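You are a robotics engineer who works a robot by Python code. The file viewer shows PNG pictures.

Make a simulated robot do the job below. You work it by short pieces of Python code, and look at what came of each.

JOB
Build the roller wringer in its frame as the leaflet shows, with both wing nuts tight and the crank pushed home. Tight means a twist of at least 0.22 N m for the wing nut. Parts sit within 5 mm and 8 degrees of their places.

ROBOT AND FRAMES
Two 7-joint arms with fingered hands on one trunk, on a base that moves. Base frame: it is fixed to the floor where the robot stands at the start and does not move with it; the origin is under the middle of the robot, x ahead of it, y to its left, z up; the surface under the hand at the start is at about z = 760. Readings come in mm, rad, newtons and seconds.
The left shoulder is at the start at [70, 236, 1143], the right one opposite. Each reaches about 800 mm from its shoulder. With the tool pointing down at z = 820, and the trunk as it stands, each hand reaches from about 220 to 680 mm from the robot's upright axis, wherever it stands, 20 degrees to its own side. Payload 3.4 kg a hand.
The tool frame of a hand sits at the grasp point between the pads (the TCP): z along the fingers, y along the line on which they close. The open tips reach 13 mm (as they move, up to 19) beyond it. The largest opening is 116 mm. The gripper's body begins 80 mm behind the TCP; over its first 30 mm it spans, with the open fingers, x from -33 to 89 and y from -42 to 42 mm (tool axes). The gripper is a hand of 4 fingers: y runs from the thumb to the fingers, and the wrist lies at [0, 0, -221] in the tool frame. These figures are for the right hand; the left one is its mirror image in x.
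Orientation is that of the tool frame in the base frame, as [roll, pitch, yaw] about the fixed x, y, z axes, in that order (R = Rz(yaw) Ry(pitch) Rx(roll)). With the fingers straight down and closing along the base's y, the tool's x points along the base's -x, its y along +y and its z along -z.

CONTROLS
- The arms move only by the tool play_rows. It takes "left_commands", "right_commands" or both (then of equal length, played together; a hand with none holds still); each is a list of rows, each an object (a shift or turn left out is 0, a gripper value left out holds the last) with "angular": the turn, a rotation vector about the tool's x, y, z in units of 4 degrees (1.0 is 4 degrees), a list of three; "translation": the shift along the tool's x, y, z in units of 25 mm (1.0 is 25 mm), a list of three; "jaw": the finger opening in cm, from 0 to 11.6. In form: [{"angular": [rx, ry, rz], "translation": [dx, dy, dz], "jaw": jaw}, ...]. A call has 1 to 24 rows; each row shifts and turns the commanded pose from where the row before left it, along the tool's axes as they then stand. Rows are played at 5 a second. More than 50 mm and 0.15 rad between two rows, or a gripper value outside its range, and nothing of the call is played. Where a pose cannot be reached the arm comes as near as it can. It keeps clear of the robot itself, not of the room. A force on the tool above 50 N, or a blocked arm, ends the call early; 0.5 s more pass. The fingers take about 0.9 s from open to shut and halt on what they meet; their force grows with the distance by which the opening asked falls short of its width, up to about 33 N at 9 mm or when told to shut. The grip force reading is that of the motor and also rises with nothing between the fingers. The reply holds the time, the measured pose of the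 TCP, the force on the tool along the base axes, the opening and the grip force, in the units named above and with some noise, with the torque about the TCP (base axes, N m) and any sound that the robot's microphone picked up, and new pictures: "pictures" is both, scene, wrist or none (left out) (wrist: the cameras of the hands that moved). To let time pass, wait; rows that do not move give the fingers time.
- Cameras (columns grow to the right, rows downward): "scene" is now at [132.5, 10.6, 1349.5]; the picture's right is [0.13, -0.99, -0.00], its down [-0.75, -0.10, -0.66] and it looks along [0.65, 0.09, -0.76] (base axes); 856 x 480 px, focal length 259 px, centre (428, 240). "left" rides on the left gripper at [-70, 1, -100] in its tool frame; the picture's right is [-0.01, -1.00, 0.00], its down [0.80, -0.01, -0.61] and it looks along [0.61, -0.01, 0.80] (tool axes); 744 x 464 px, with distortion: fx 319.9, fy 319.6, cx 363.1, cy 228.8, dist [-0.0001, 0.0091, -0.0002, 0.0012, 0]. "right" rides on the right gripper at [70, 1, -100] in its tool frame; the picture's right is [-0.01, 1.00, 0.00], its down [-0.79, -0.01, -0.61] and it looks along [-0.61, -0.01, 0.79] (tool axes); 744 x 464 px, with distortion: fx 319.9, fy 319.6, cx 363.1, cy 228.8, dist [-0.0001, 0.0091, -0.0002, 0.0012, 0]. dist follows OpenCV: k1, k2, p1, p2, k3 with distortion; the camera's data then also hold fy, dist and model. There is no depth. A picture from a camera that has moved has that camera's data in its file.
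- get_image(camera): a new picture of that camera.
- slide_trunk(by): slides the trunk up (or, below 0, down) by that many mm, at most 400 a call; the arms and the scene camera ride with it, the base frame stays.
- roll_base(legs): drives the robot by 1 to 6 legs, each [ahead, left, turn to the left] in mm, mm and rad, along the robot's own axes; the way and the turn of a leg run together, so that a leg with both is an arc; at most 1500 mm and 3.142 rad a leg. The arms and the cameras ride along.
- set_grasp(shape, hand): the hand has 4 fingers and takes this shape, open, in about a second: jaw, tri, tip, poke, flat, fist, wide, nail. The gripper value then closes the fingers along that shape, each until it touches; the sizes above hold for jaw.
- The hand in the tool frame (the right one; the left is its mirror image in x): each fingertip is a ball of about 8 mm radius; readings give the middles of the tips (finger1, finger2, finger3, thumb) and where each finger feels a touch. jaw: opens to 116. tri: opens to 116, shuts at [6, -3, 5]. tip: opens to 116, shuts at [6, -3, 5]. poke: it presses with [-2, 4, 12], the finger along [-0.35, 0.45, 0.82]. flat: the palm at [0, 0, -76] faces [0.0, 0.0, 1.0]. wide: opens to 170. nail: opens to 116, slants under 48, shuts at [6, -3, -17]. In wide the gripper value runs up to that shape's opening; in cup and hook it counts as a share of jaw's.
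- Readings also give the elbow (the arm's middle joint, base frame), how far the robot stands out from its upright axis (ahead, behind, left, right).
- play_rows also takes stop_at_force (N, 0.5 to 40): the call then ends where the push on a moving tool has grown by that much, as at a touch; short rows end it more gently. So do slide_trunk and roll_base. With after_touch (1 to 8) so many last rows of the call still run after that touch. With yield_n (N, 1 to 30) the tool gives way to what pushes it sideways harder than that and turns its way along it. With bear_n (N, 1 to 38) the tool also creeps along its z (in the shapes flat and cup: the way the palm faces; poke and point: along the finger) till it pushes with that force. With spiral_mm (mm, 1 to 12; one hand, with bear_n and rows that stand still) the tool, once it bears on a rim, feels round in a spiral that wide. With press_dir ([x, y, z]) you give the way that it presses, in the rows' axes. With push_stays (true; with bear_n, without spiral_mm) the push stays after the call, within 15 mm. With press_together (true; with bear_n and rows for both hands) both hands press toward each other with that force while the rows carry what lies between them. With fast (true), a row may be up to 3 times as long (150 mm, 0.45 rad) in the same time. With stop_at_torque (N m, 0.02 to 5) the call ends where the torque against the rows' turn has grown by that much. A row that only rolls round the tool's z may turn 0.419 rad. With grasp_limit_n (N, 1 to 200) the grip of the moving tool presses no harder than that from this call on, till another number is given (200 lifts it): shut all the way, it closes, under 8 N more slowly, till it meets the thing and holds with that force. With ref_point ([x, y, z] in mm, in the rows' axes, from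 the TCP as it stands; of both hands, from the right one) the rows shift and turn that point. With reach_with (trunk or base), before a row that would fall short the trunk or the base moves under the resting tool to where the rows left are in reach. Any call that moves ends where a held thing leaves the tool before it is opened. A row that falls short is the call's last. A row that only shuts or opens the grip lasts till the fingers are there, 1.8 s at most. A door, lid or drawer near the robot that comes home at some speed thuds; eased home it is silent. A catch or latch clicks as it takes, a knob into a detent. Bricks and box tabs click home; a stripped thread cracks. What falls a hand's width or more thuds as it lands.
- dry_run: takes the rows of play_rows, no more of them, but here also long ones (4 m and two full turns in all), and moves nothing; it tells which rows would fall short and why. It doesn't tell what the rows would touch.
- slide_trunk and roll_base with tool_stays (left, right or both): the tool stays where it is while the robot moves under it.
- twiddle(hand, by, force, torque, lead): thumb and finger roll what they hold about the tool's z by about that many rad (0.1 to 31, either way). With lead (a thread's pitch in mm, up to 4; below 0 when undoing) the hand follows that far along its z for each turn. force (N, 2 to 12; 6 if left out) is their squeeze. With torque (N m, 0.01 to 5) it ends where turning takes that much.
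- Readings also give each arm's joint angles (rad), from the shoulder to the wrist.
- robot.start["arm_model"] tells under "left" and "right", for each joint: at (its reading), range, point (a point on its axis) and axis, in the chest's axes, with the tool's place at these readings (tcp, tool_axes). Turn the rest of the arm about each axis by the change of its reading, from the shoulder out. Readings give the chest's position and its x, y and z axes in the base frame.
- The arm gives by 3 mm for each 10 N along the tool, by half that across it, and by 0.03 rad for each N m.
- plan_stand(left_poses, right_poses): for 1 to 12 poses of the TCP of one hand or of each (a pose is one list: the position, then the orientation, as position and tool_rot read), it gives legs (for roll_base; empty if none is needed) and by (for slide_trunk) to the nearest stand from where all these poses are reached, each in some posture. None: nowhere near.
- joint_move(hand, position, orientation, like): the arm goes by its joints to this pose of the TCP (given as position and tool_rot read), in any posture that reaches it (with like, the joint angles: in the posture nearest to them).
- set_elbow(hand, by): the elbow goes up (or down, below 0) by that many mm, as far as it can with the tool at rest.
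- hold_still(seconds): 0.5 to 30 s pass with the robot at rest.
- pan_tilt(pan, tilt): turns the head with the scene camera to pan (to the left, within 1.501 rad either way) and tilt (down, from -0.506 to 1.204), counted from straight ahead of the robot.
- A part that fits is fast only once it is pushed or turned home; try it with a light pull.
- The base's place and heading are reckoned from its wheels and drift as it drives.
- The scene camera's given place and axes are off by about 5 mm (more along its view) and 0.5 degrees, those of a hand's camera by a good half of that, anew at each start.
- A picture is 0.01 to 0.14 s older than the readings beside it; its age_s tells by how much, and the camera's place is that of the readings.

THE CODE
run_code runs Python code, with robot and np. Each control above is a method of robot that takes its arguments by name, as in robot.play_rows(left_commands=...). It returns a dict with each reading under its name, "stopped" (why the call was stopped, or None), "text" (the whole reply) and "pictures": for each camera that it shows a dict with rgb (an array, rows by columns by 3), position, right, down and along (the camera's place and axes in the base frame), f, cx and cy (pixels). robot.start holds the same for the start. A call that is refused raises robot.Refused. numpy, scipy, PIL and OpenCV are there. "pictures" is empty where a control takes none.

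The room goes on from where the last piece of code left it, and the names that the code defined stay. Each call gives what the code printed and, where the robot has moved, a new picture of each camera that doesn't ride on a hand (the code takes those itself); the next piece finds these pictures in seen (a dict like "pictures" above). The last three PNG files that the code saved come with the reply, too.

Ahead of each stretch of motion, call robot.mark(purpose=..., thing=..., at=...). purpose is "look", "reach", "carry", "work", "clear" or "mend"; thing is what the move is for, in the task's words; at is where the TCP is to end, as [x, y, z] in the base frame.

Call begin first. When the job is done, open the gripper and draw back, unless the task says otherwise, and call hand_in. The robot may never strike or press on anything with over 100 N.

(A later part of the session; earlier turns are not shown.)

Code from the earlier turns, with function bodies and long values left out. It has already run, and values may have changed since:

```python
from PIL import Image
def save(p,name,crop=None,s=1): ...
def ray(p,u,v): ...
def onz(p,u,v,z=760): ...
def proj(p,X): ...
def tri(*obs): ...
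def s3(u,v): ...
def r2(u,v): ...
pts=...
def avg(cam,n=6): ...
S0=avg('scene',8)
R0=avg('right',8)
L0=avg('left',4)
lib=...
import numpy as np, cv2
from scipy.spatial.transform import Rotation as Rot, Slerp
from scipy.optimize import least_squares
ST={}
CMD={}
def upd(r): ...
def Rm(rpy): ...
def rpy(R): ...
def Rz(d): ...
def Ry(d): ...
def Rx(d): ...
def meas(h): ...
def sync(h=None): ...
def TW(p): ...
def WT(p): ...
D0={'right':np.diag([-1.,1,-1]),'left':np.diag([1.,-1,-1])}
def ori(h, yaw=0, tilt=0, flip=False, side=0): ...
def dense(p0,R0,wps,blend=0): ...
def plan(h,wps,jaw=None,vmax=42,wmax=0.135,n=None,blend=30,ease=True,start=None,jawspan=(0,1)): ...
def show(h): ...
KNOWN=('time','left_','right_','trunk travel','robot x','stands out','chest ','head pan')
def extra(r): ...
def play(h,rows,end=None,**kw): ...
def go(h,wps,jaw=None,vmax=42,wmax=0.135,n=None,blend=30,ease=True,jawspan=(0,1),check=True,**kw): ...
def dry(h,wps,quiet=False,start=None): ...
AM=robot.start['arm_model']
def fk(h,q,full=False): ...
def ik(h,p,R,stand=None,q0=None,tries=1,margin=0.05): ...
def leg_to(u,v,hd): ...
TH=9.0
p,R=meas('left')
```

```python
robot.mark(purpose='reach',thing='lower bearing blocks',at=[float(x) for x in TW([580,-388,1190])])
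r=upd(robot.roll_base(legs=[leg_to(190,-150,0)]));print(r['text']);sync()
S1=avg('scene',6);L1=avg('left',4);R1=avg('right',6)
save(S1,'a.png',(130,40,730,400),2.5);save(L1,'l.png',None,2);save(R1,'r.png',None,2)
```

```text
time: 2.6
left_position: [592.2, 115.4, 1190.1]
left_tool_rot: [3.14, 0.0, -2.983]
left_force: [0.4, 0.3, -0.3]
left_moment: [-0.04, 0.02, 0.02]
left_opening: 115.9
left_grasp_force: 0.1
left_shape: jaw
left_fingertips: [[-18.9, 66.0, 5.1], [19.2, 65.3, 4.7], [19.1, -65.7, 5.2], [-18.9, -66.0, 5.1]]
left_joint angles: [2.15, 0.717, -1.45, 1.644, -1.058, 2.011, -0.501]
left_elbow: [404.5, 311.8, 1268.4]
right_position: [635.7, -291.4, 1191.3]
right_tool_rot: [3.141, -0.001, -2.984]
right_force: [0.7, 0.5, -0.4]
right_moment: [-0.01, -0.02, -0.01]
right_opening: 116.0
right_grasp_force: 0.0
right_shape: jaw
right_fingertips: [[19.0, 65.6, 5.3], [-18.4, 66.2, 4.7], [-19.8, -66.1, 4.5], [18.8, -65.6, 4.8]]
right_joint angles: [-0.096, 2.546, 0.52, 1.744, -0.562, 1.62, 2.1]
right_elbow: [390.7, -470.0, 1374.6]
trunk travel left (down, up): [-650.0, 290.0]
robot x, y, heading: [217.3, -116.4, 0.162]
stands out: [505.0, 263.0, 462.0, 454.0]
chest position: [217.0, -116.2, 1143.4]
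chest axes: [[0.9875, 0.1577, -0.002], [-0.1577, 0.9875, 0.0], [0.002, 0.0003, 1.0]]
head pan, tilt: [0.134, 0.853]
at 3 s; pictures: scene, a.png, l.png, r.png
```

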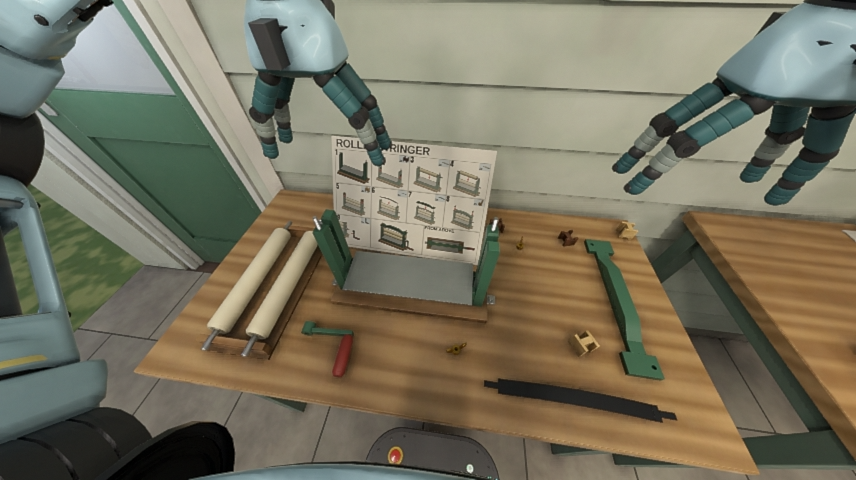

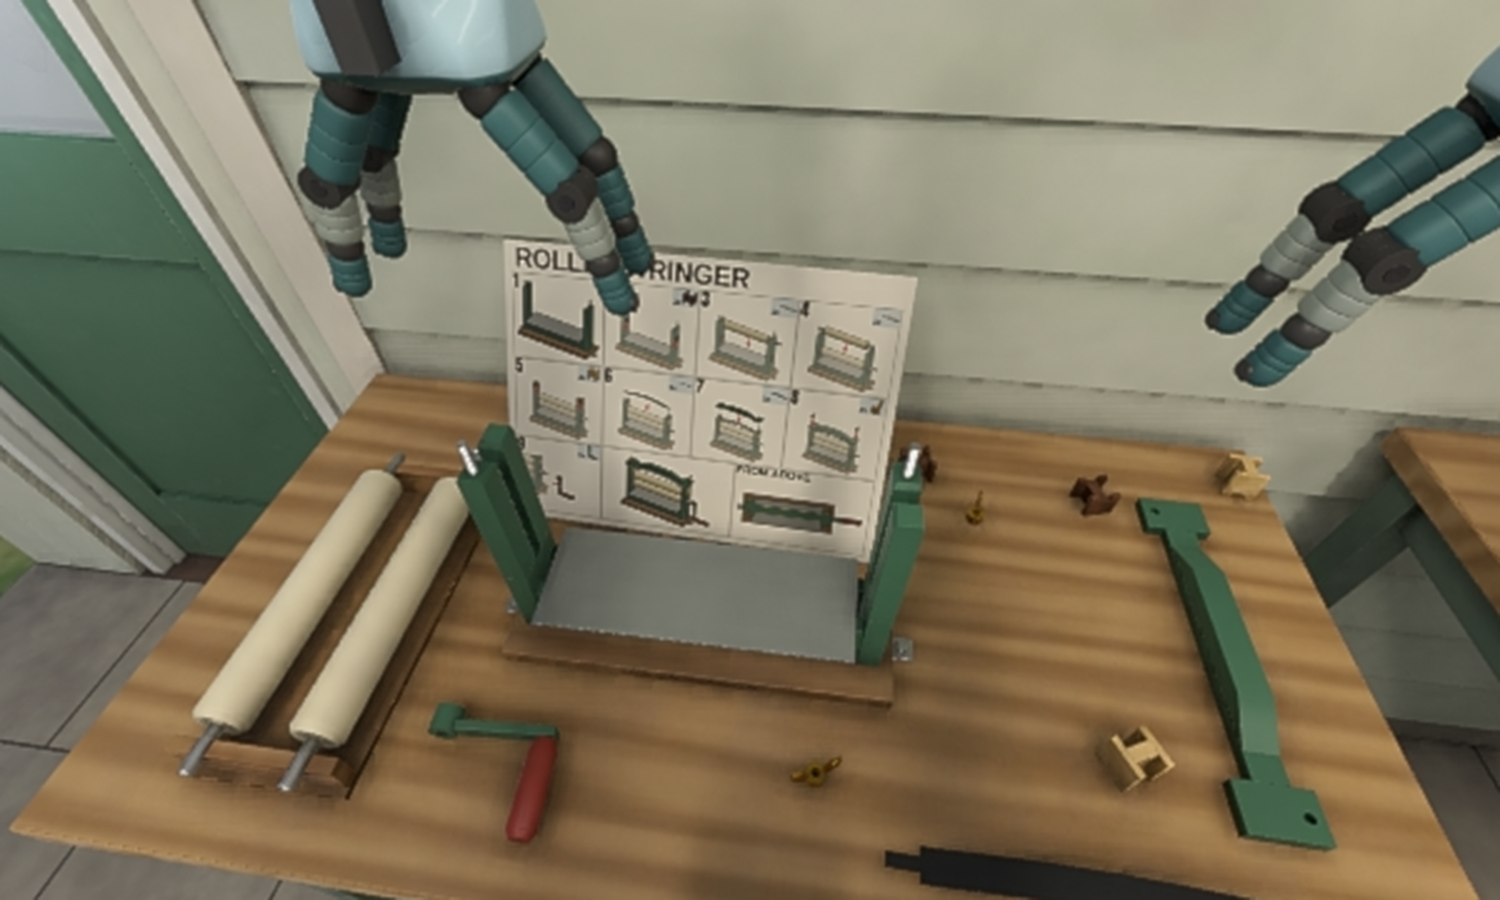

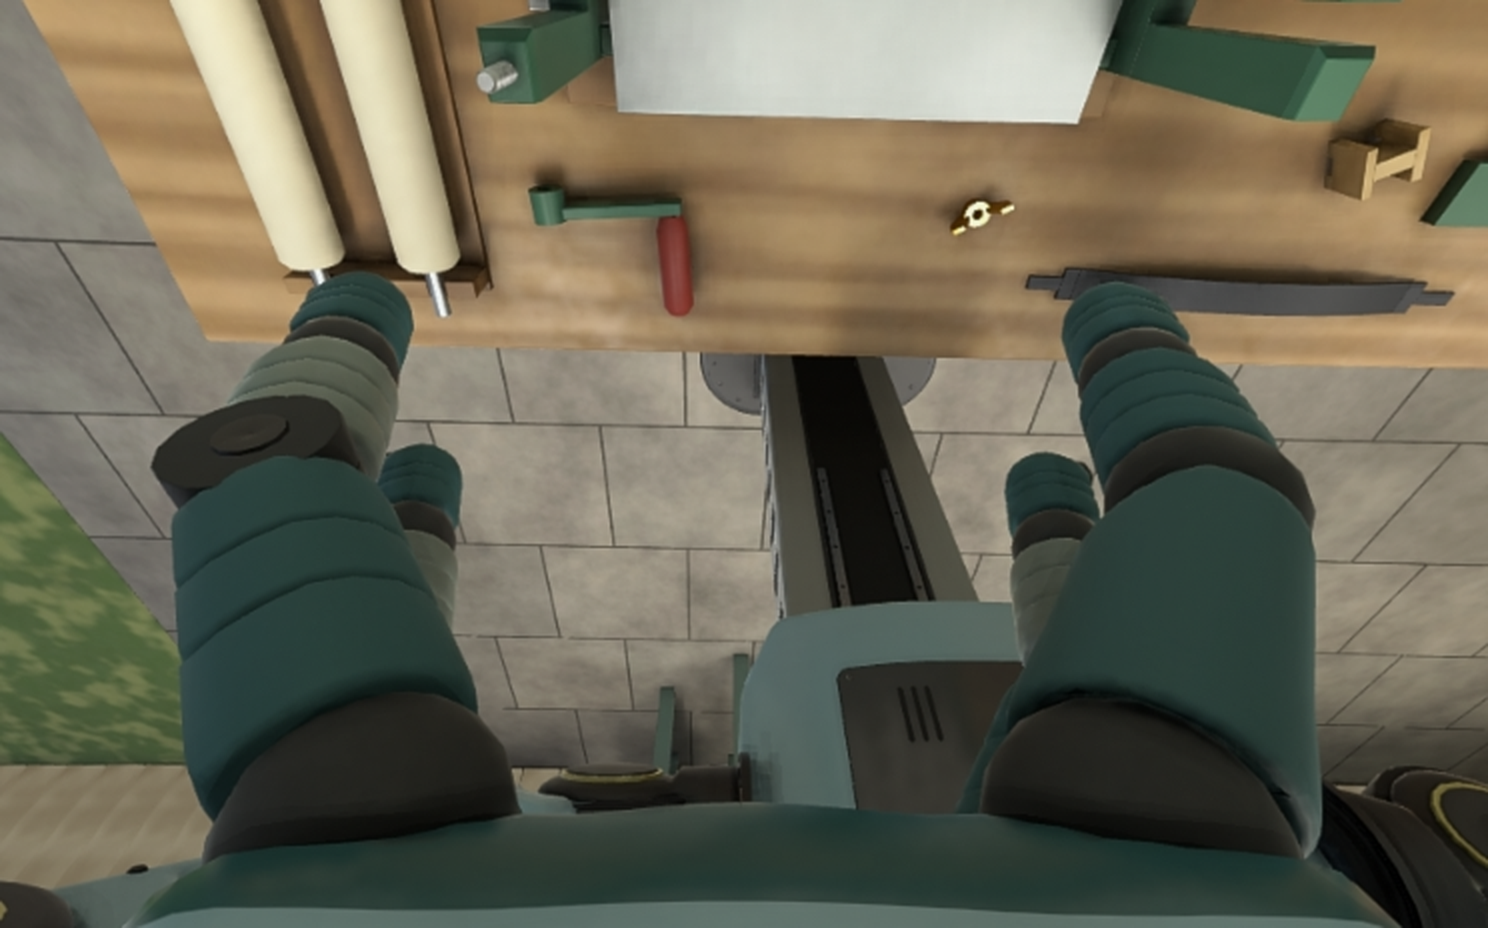

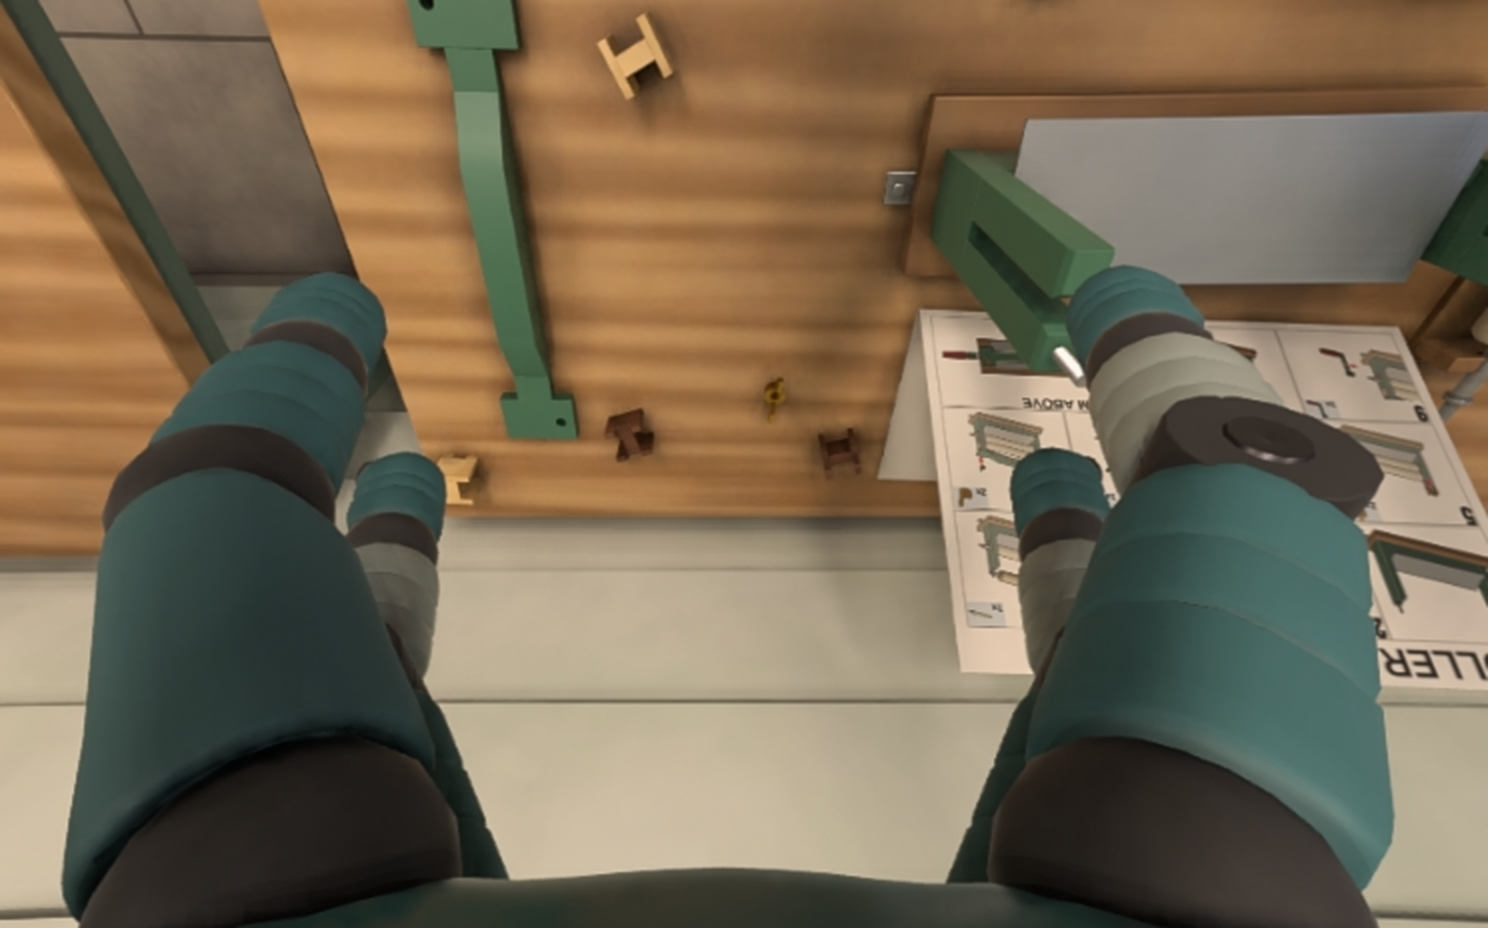

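```python
def T(p): return WT(p)
print('leaflet',T(onz(R1,*r2(920,310))),T(onz(R1,*r2(1400,328))))
print('base',T(onz(R1,*r2(932,96),778)),T(onz(R1,*r2(903,274),778)))
p,R=CMD['left']
tgt=TW([680,-80,1055]);Rt=ori('left',0,10)
wps=[((p+tgt)/2,Rz(TH)@Ry(-5)@Rz(-TH)@Rz(90)@R),(tgt,Rt)]
dry('left',wps)
robot.mark(purpose='look',thing='leaflet',at=[float(x) for x in tgt])
r=go('left',wps,wmax=0.148,blend=60)
L2=avg('left',6)
Image.fromarray(L2['rgb'][::-1,::-1]).resize((1860,1160),Image.LANCZOS).save('l.png')
```

```text
leaflet [ 755.9 -215.3  760. ] [779.6 216.9 760. ]
base [ 585.8 -241.   778. ] [ 715.5 -240.7  778. ]
24 every row is in reach
left fingertips at the last pose, as now bent (base frame): [[675.0, -40.0, 1047.0], [712.0, -34.0, 1053.0], [692.0, 96.0, 1053.0], [655.0, 90.0, 1046.0]]
  > left joints allow a turn about the tool's z of: [5.76, -0.698]
left T [ 678.1  -79.9 1054. ] z [0.172, -0.006, -0.985] y [-0.001, -1.0, 0.006] F [ 0.  -0.6 -0.4] M [-0.0, -0.02, 0.03] open 115.9 gf 0.1 q [2.33, 0.394, -2.08, 1.677, -1.042, 1.288, 2.634] t 8.5
at 9 s; pictures: scene, l.png
```

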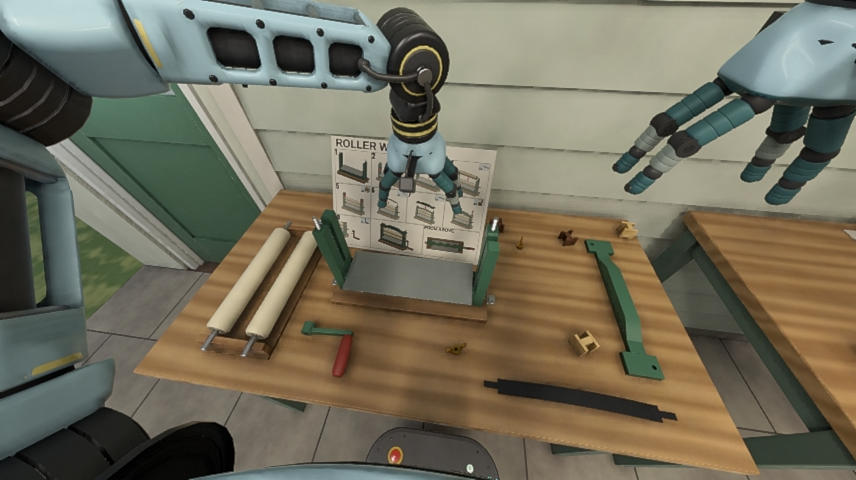

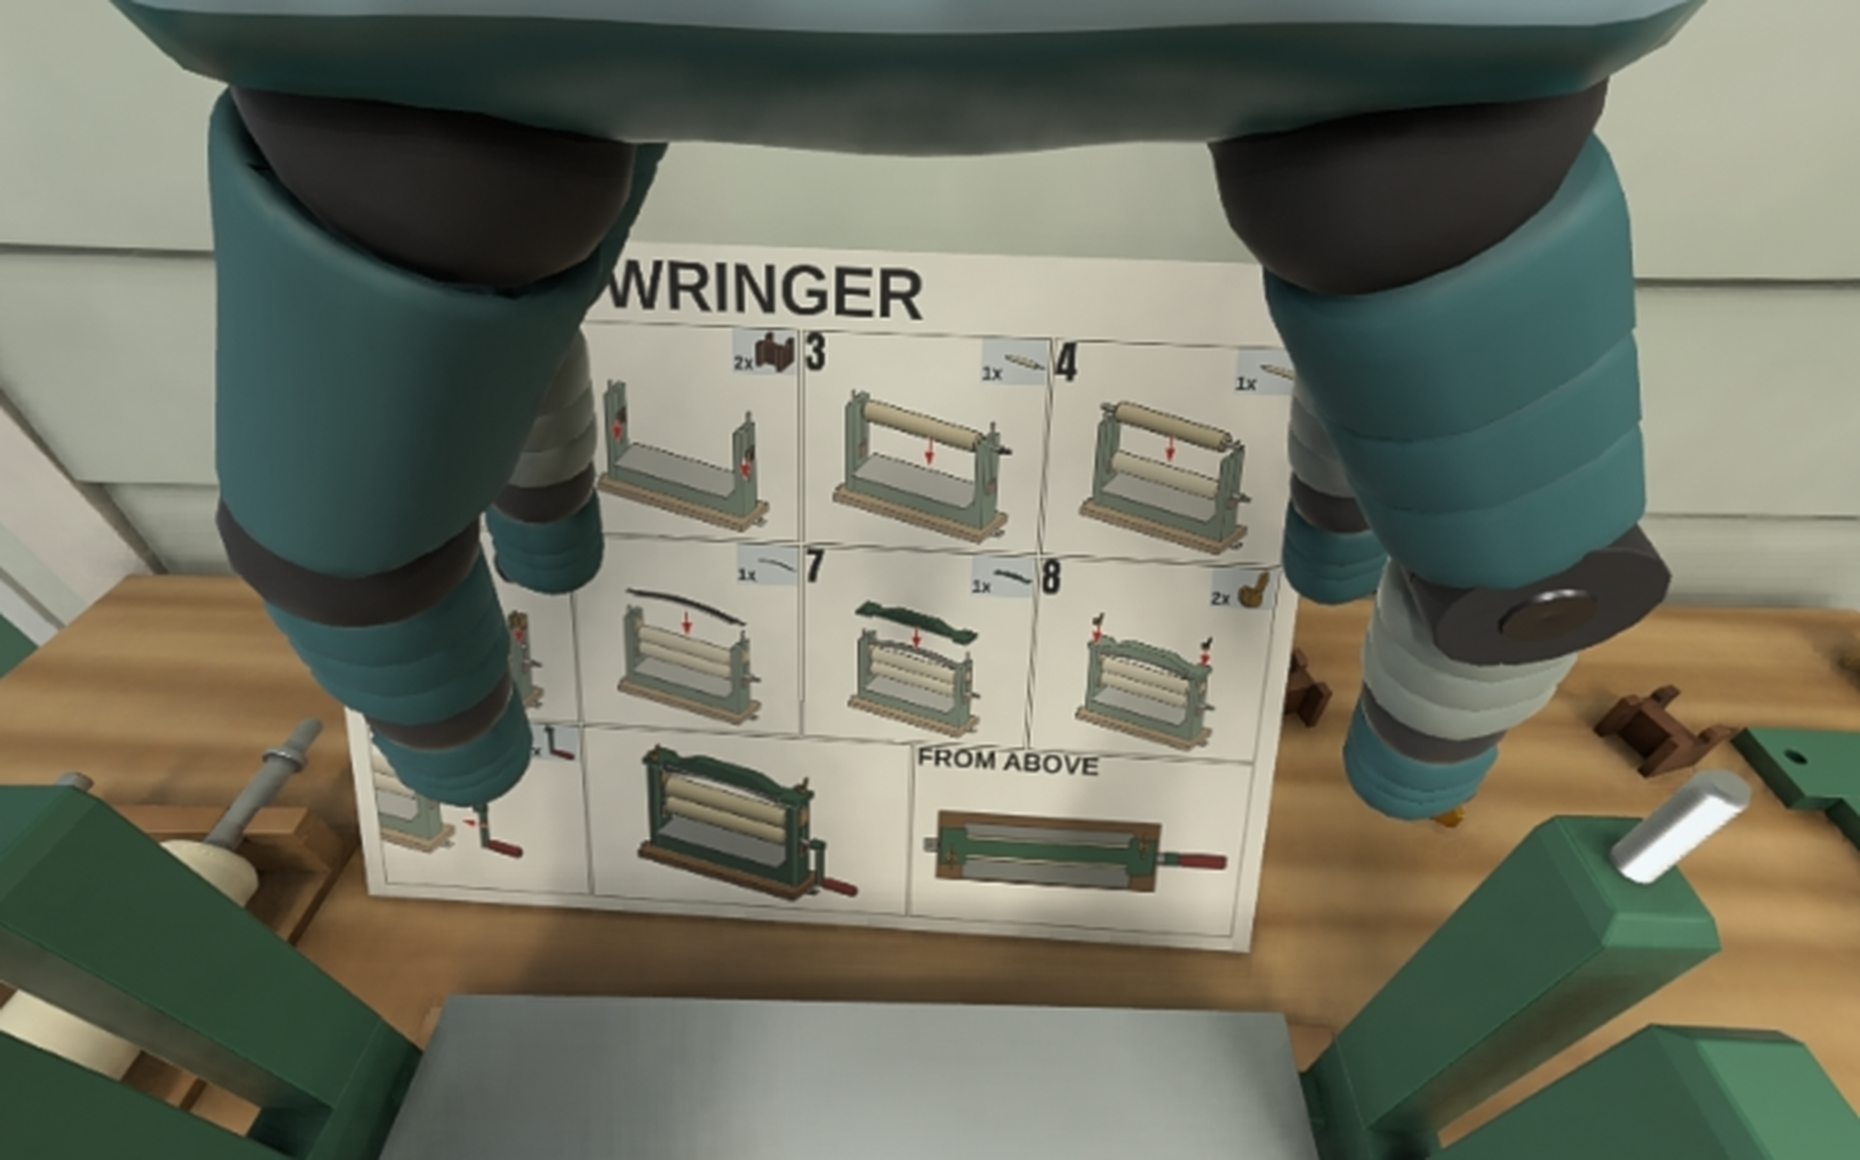

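```python
def savef(p,name,crop,s):
    im=Image.fromarray(p['rgb'][::-1,::-1]).crop(crop); im.resize((int(im.width*s),int(im.height*s)),Image.BICUBIC).save(name)
L2=avg('left',12)
savef(L2,'a.png',(230,120,520,305),6.5)
savef(L2,'b.png',(140,280,510,385),5)
savef(L2,'c.png',(500,240,744,464),5)
```

```text
at 9 s; pictures: a.png, b.png, c.png
```

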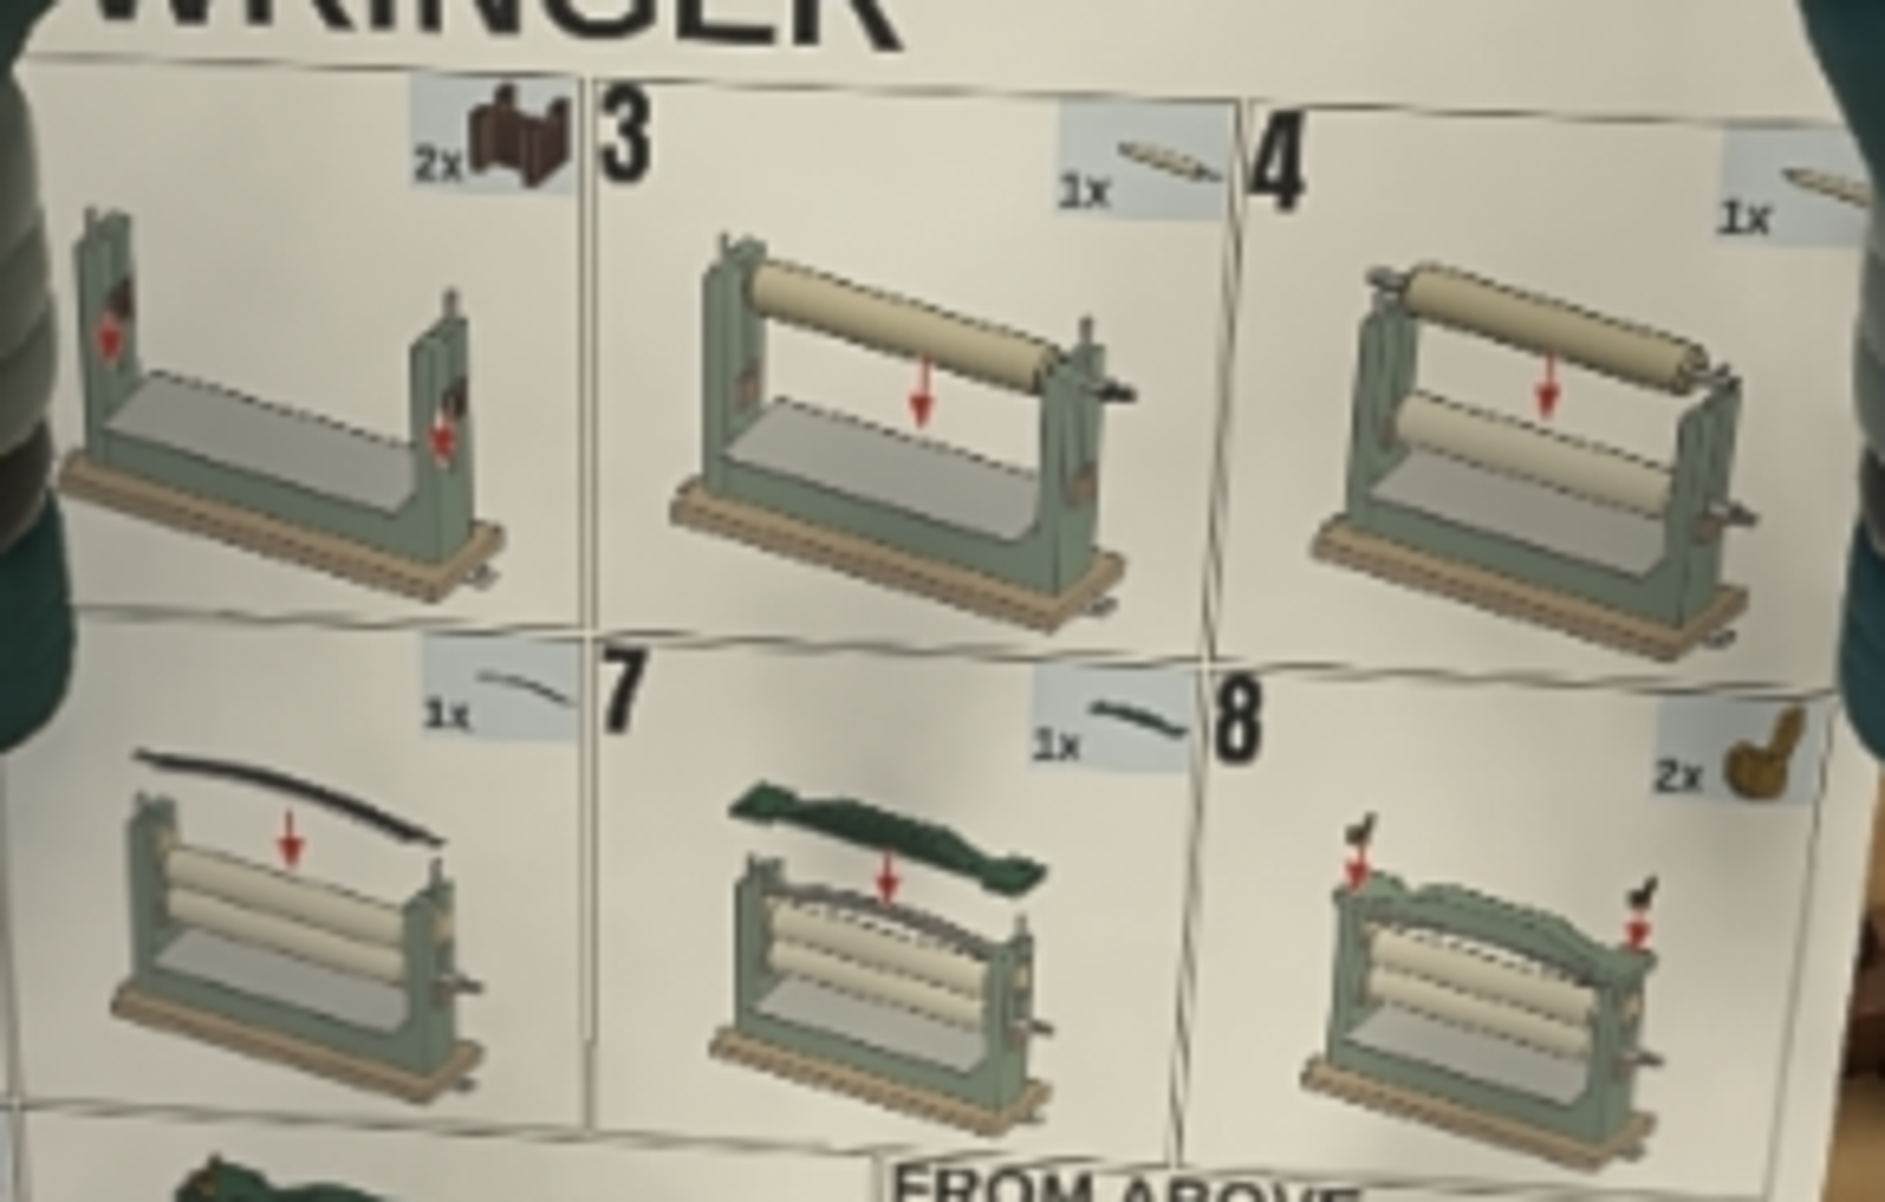

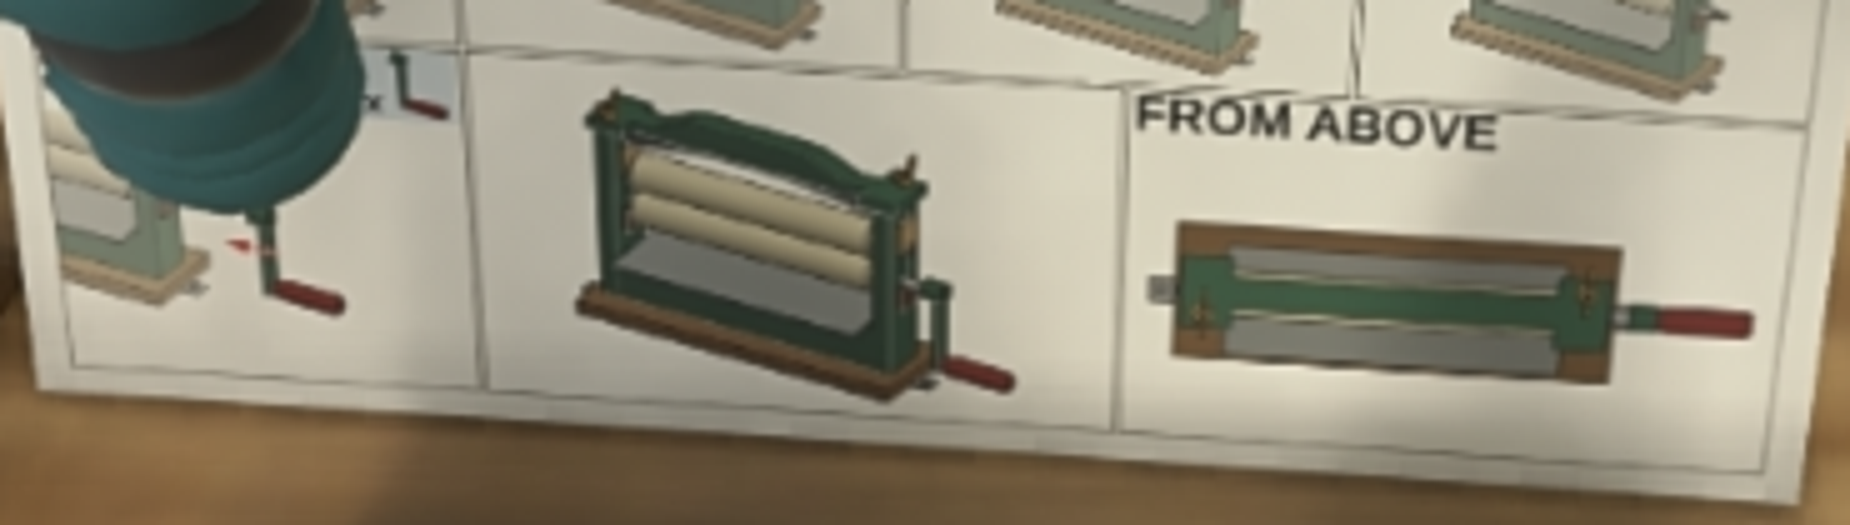

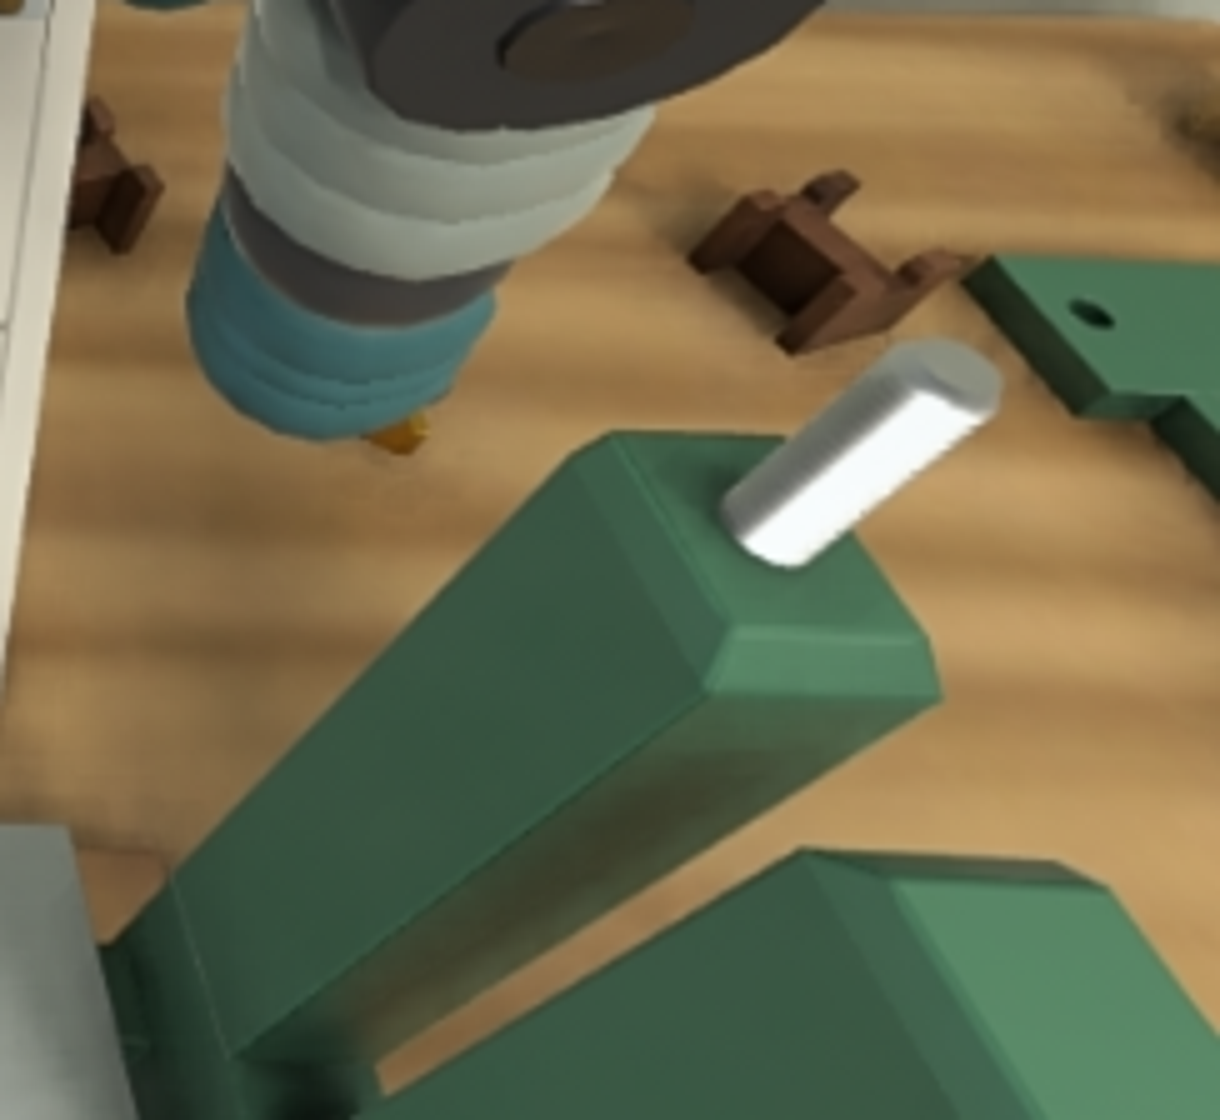

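```python
from PIL import ImageDraw
def view(p,name,crop,s,flip=False,segs=None,pts=None,gam=1.0):
    # crop in the camera's own pixels; ticks give these pixels
    x0,y0,x1,y1=crop
    a=p['rgb']
    if gam!=1: a=(255*(a/255.)**gam).astype(np.uint8)
    im=Image.fromarray(a).crop(crop).resize((int((x1-x0)*s),int((y1-y0)*s)),Image.BICUBIC)
    if flip: im=im.rotate(180)
    W,H=im.size
    def m(u,v):
        x,y=(u-x0+.5)*s-.5,(v-y0+.5)*s-.5
        return (W-1-x,H-1-y) if flip else (x,y)
    d=ImageDraw.Draw(im)
    st=10 if s>=4 else 50
    for u in range((x0//st+1)*st,x1,st):
        x,_=m(u,0); d.line([(x,0),(x,8)],fill=(255,255,0)); d.text((x+2,8),str(u),fill=(255,255,0))
    for v in range((y0//st+1)*st,y1,st):
        _,y=m(0,v); d.line([(0,y),(8,y)],fill=(255,255,0)); d.text((10,y-5),str(v),fill=(255,255,0))
    for sg in (segs or []):
        a_,b_=np.array(sg[0],float),np.array(sg[1],float); X=a_+np.linspace(0,1,8)[:,None]*(b_-a_)
        if ((X-p['position'])@p['along']).min()<10: continue
        q=proj(p,X)
        if np.abs(q).max()<3000: d.line([m(*k) for k in q],fill=sg[2] if len(sg)>2 else (255,0,255),width=1)
    for X in (pts if pts is not None else []):
        x,y=m(*proj(p,X)[0]); d.ellipse([x-3,y-3,x+3,y+3],outline=(255,0,0))
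    im.save(name)
    def inv(x,y):
        if flip: x,y=W-1-x,H-1-y
        return (p,x0+(x+.5)/s-.5,y0+(y+.5)/s-.5)
    return inv
iR1=view(R1,'a.png',(430,35,580,205),7)
iL1a=view(L1,'b.png',(225,0,325,70),10)
iL1b=view(L1,'c.png',(525,0,730,110),8)
def iL2(x,y): return (L2,743-(500+(x+.5)/5-.5),463-(240+(y+.5)/5-.5))
```

```text
at 9 s; pictures: a.png, b.png, c.png
```

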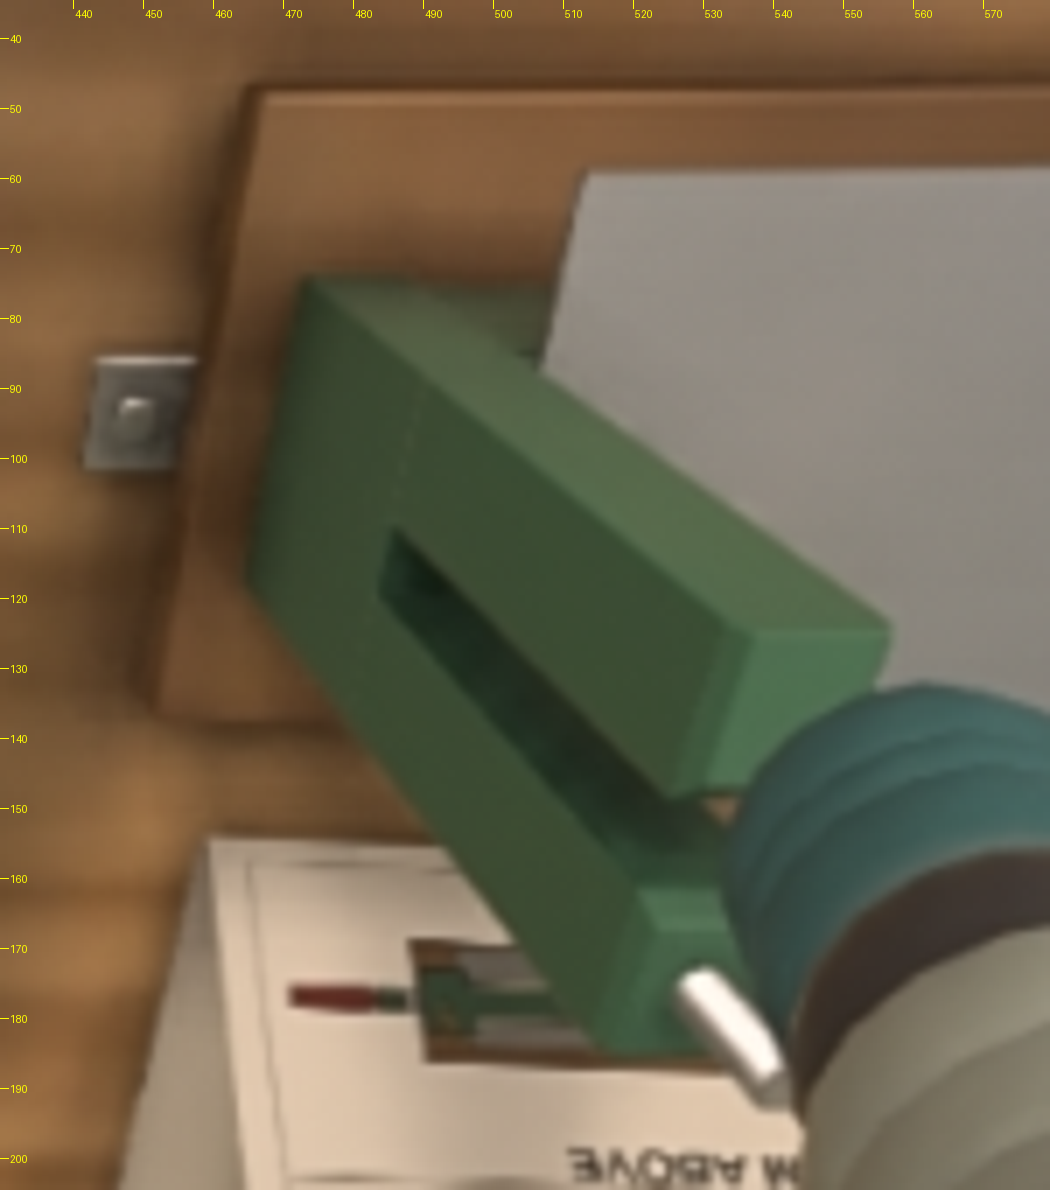

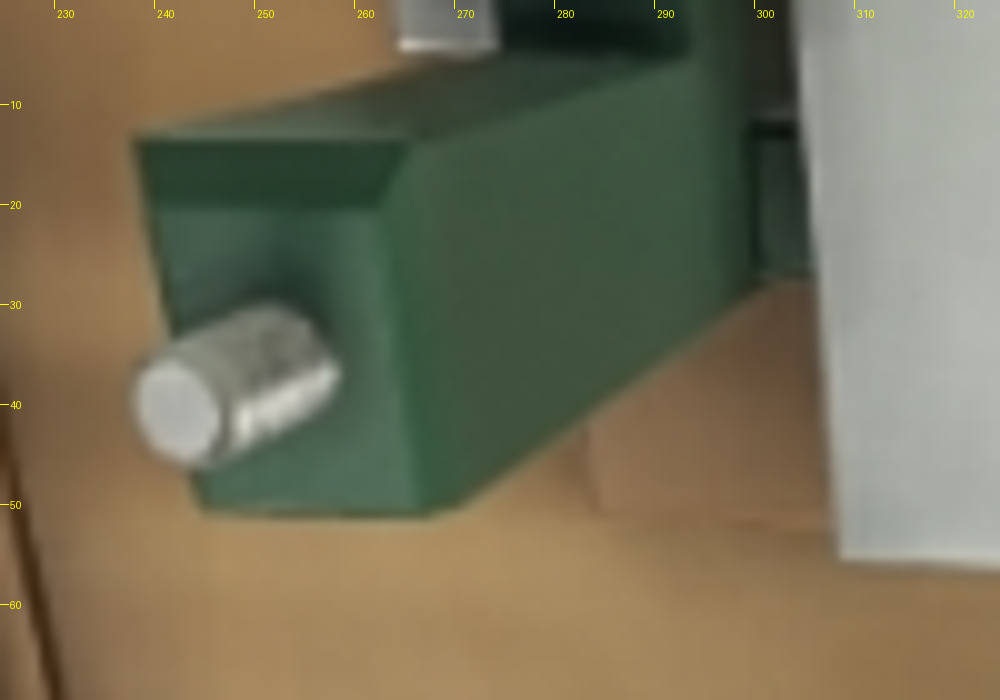

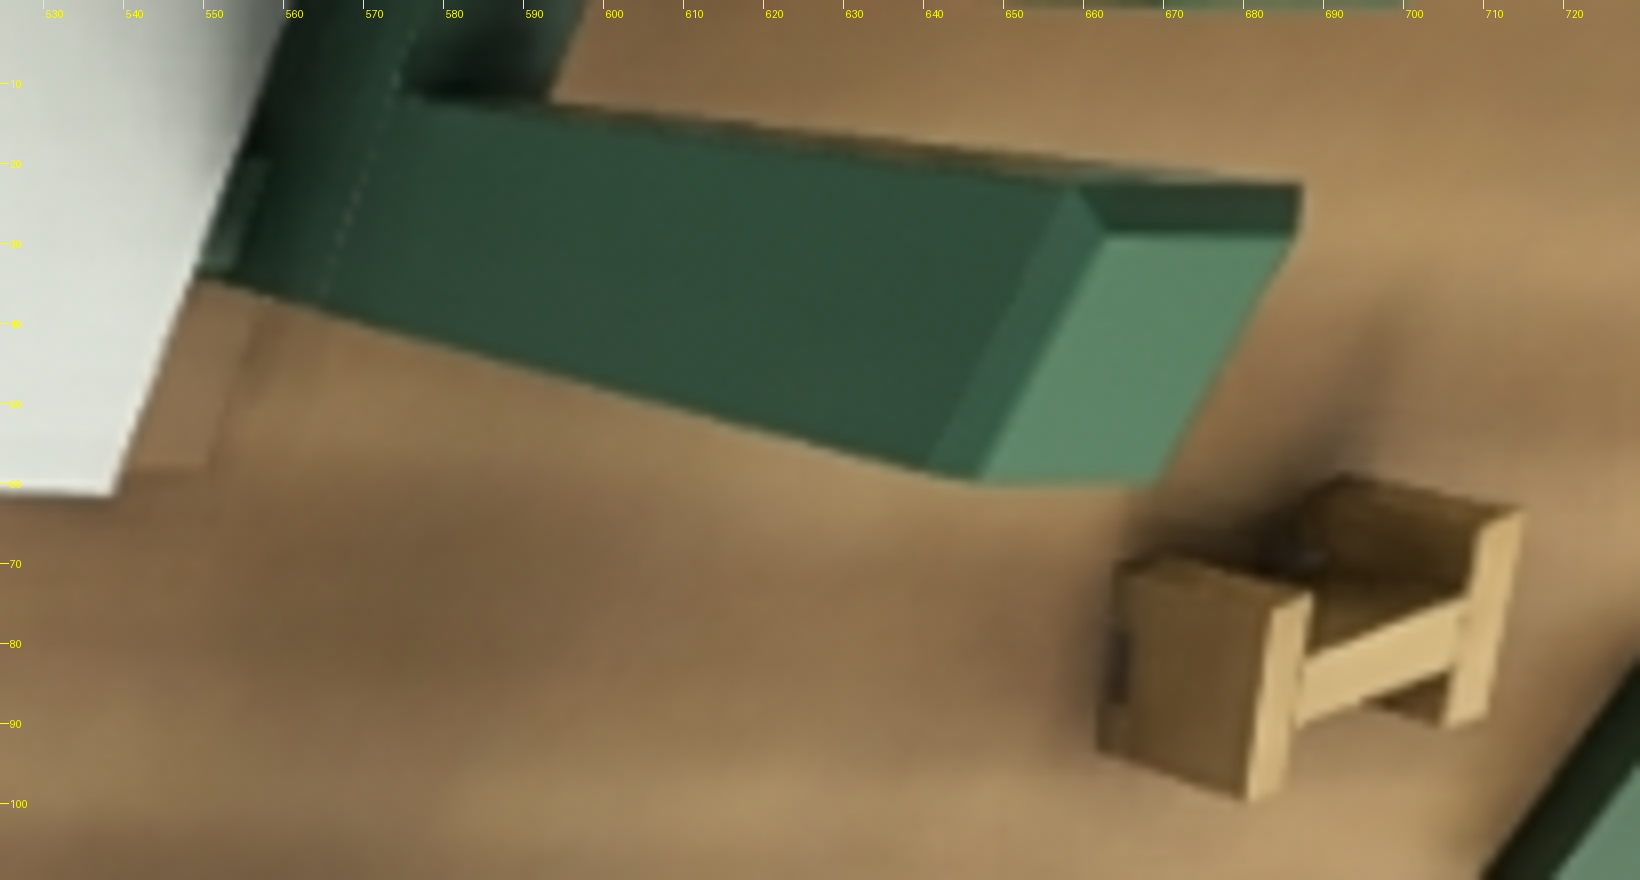

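```python
iL2b=view(L2,'a.png',(540,0,744,190),6,flip=True,gam=0.8)
iS1=view(S1,'b.png',(300,200,515,330),8,gam=0.8)
iR1b=view(R1,'c.png',(205,170,445,270),8,flip=True,gam=0.7)
```

```text
at 9 s; pictures: a.png, b.png, c.png
```

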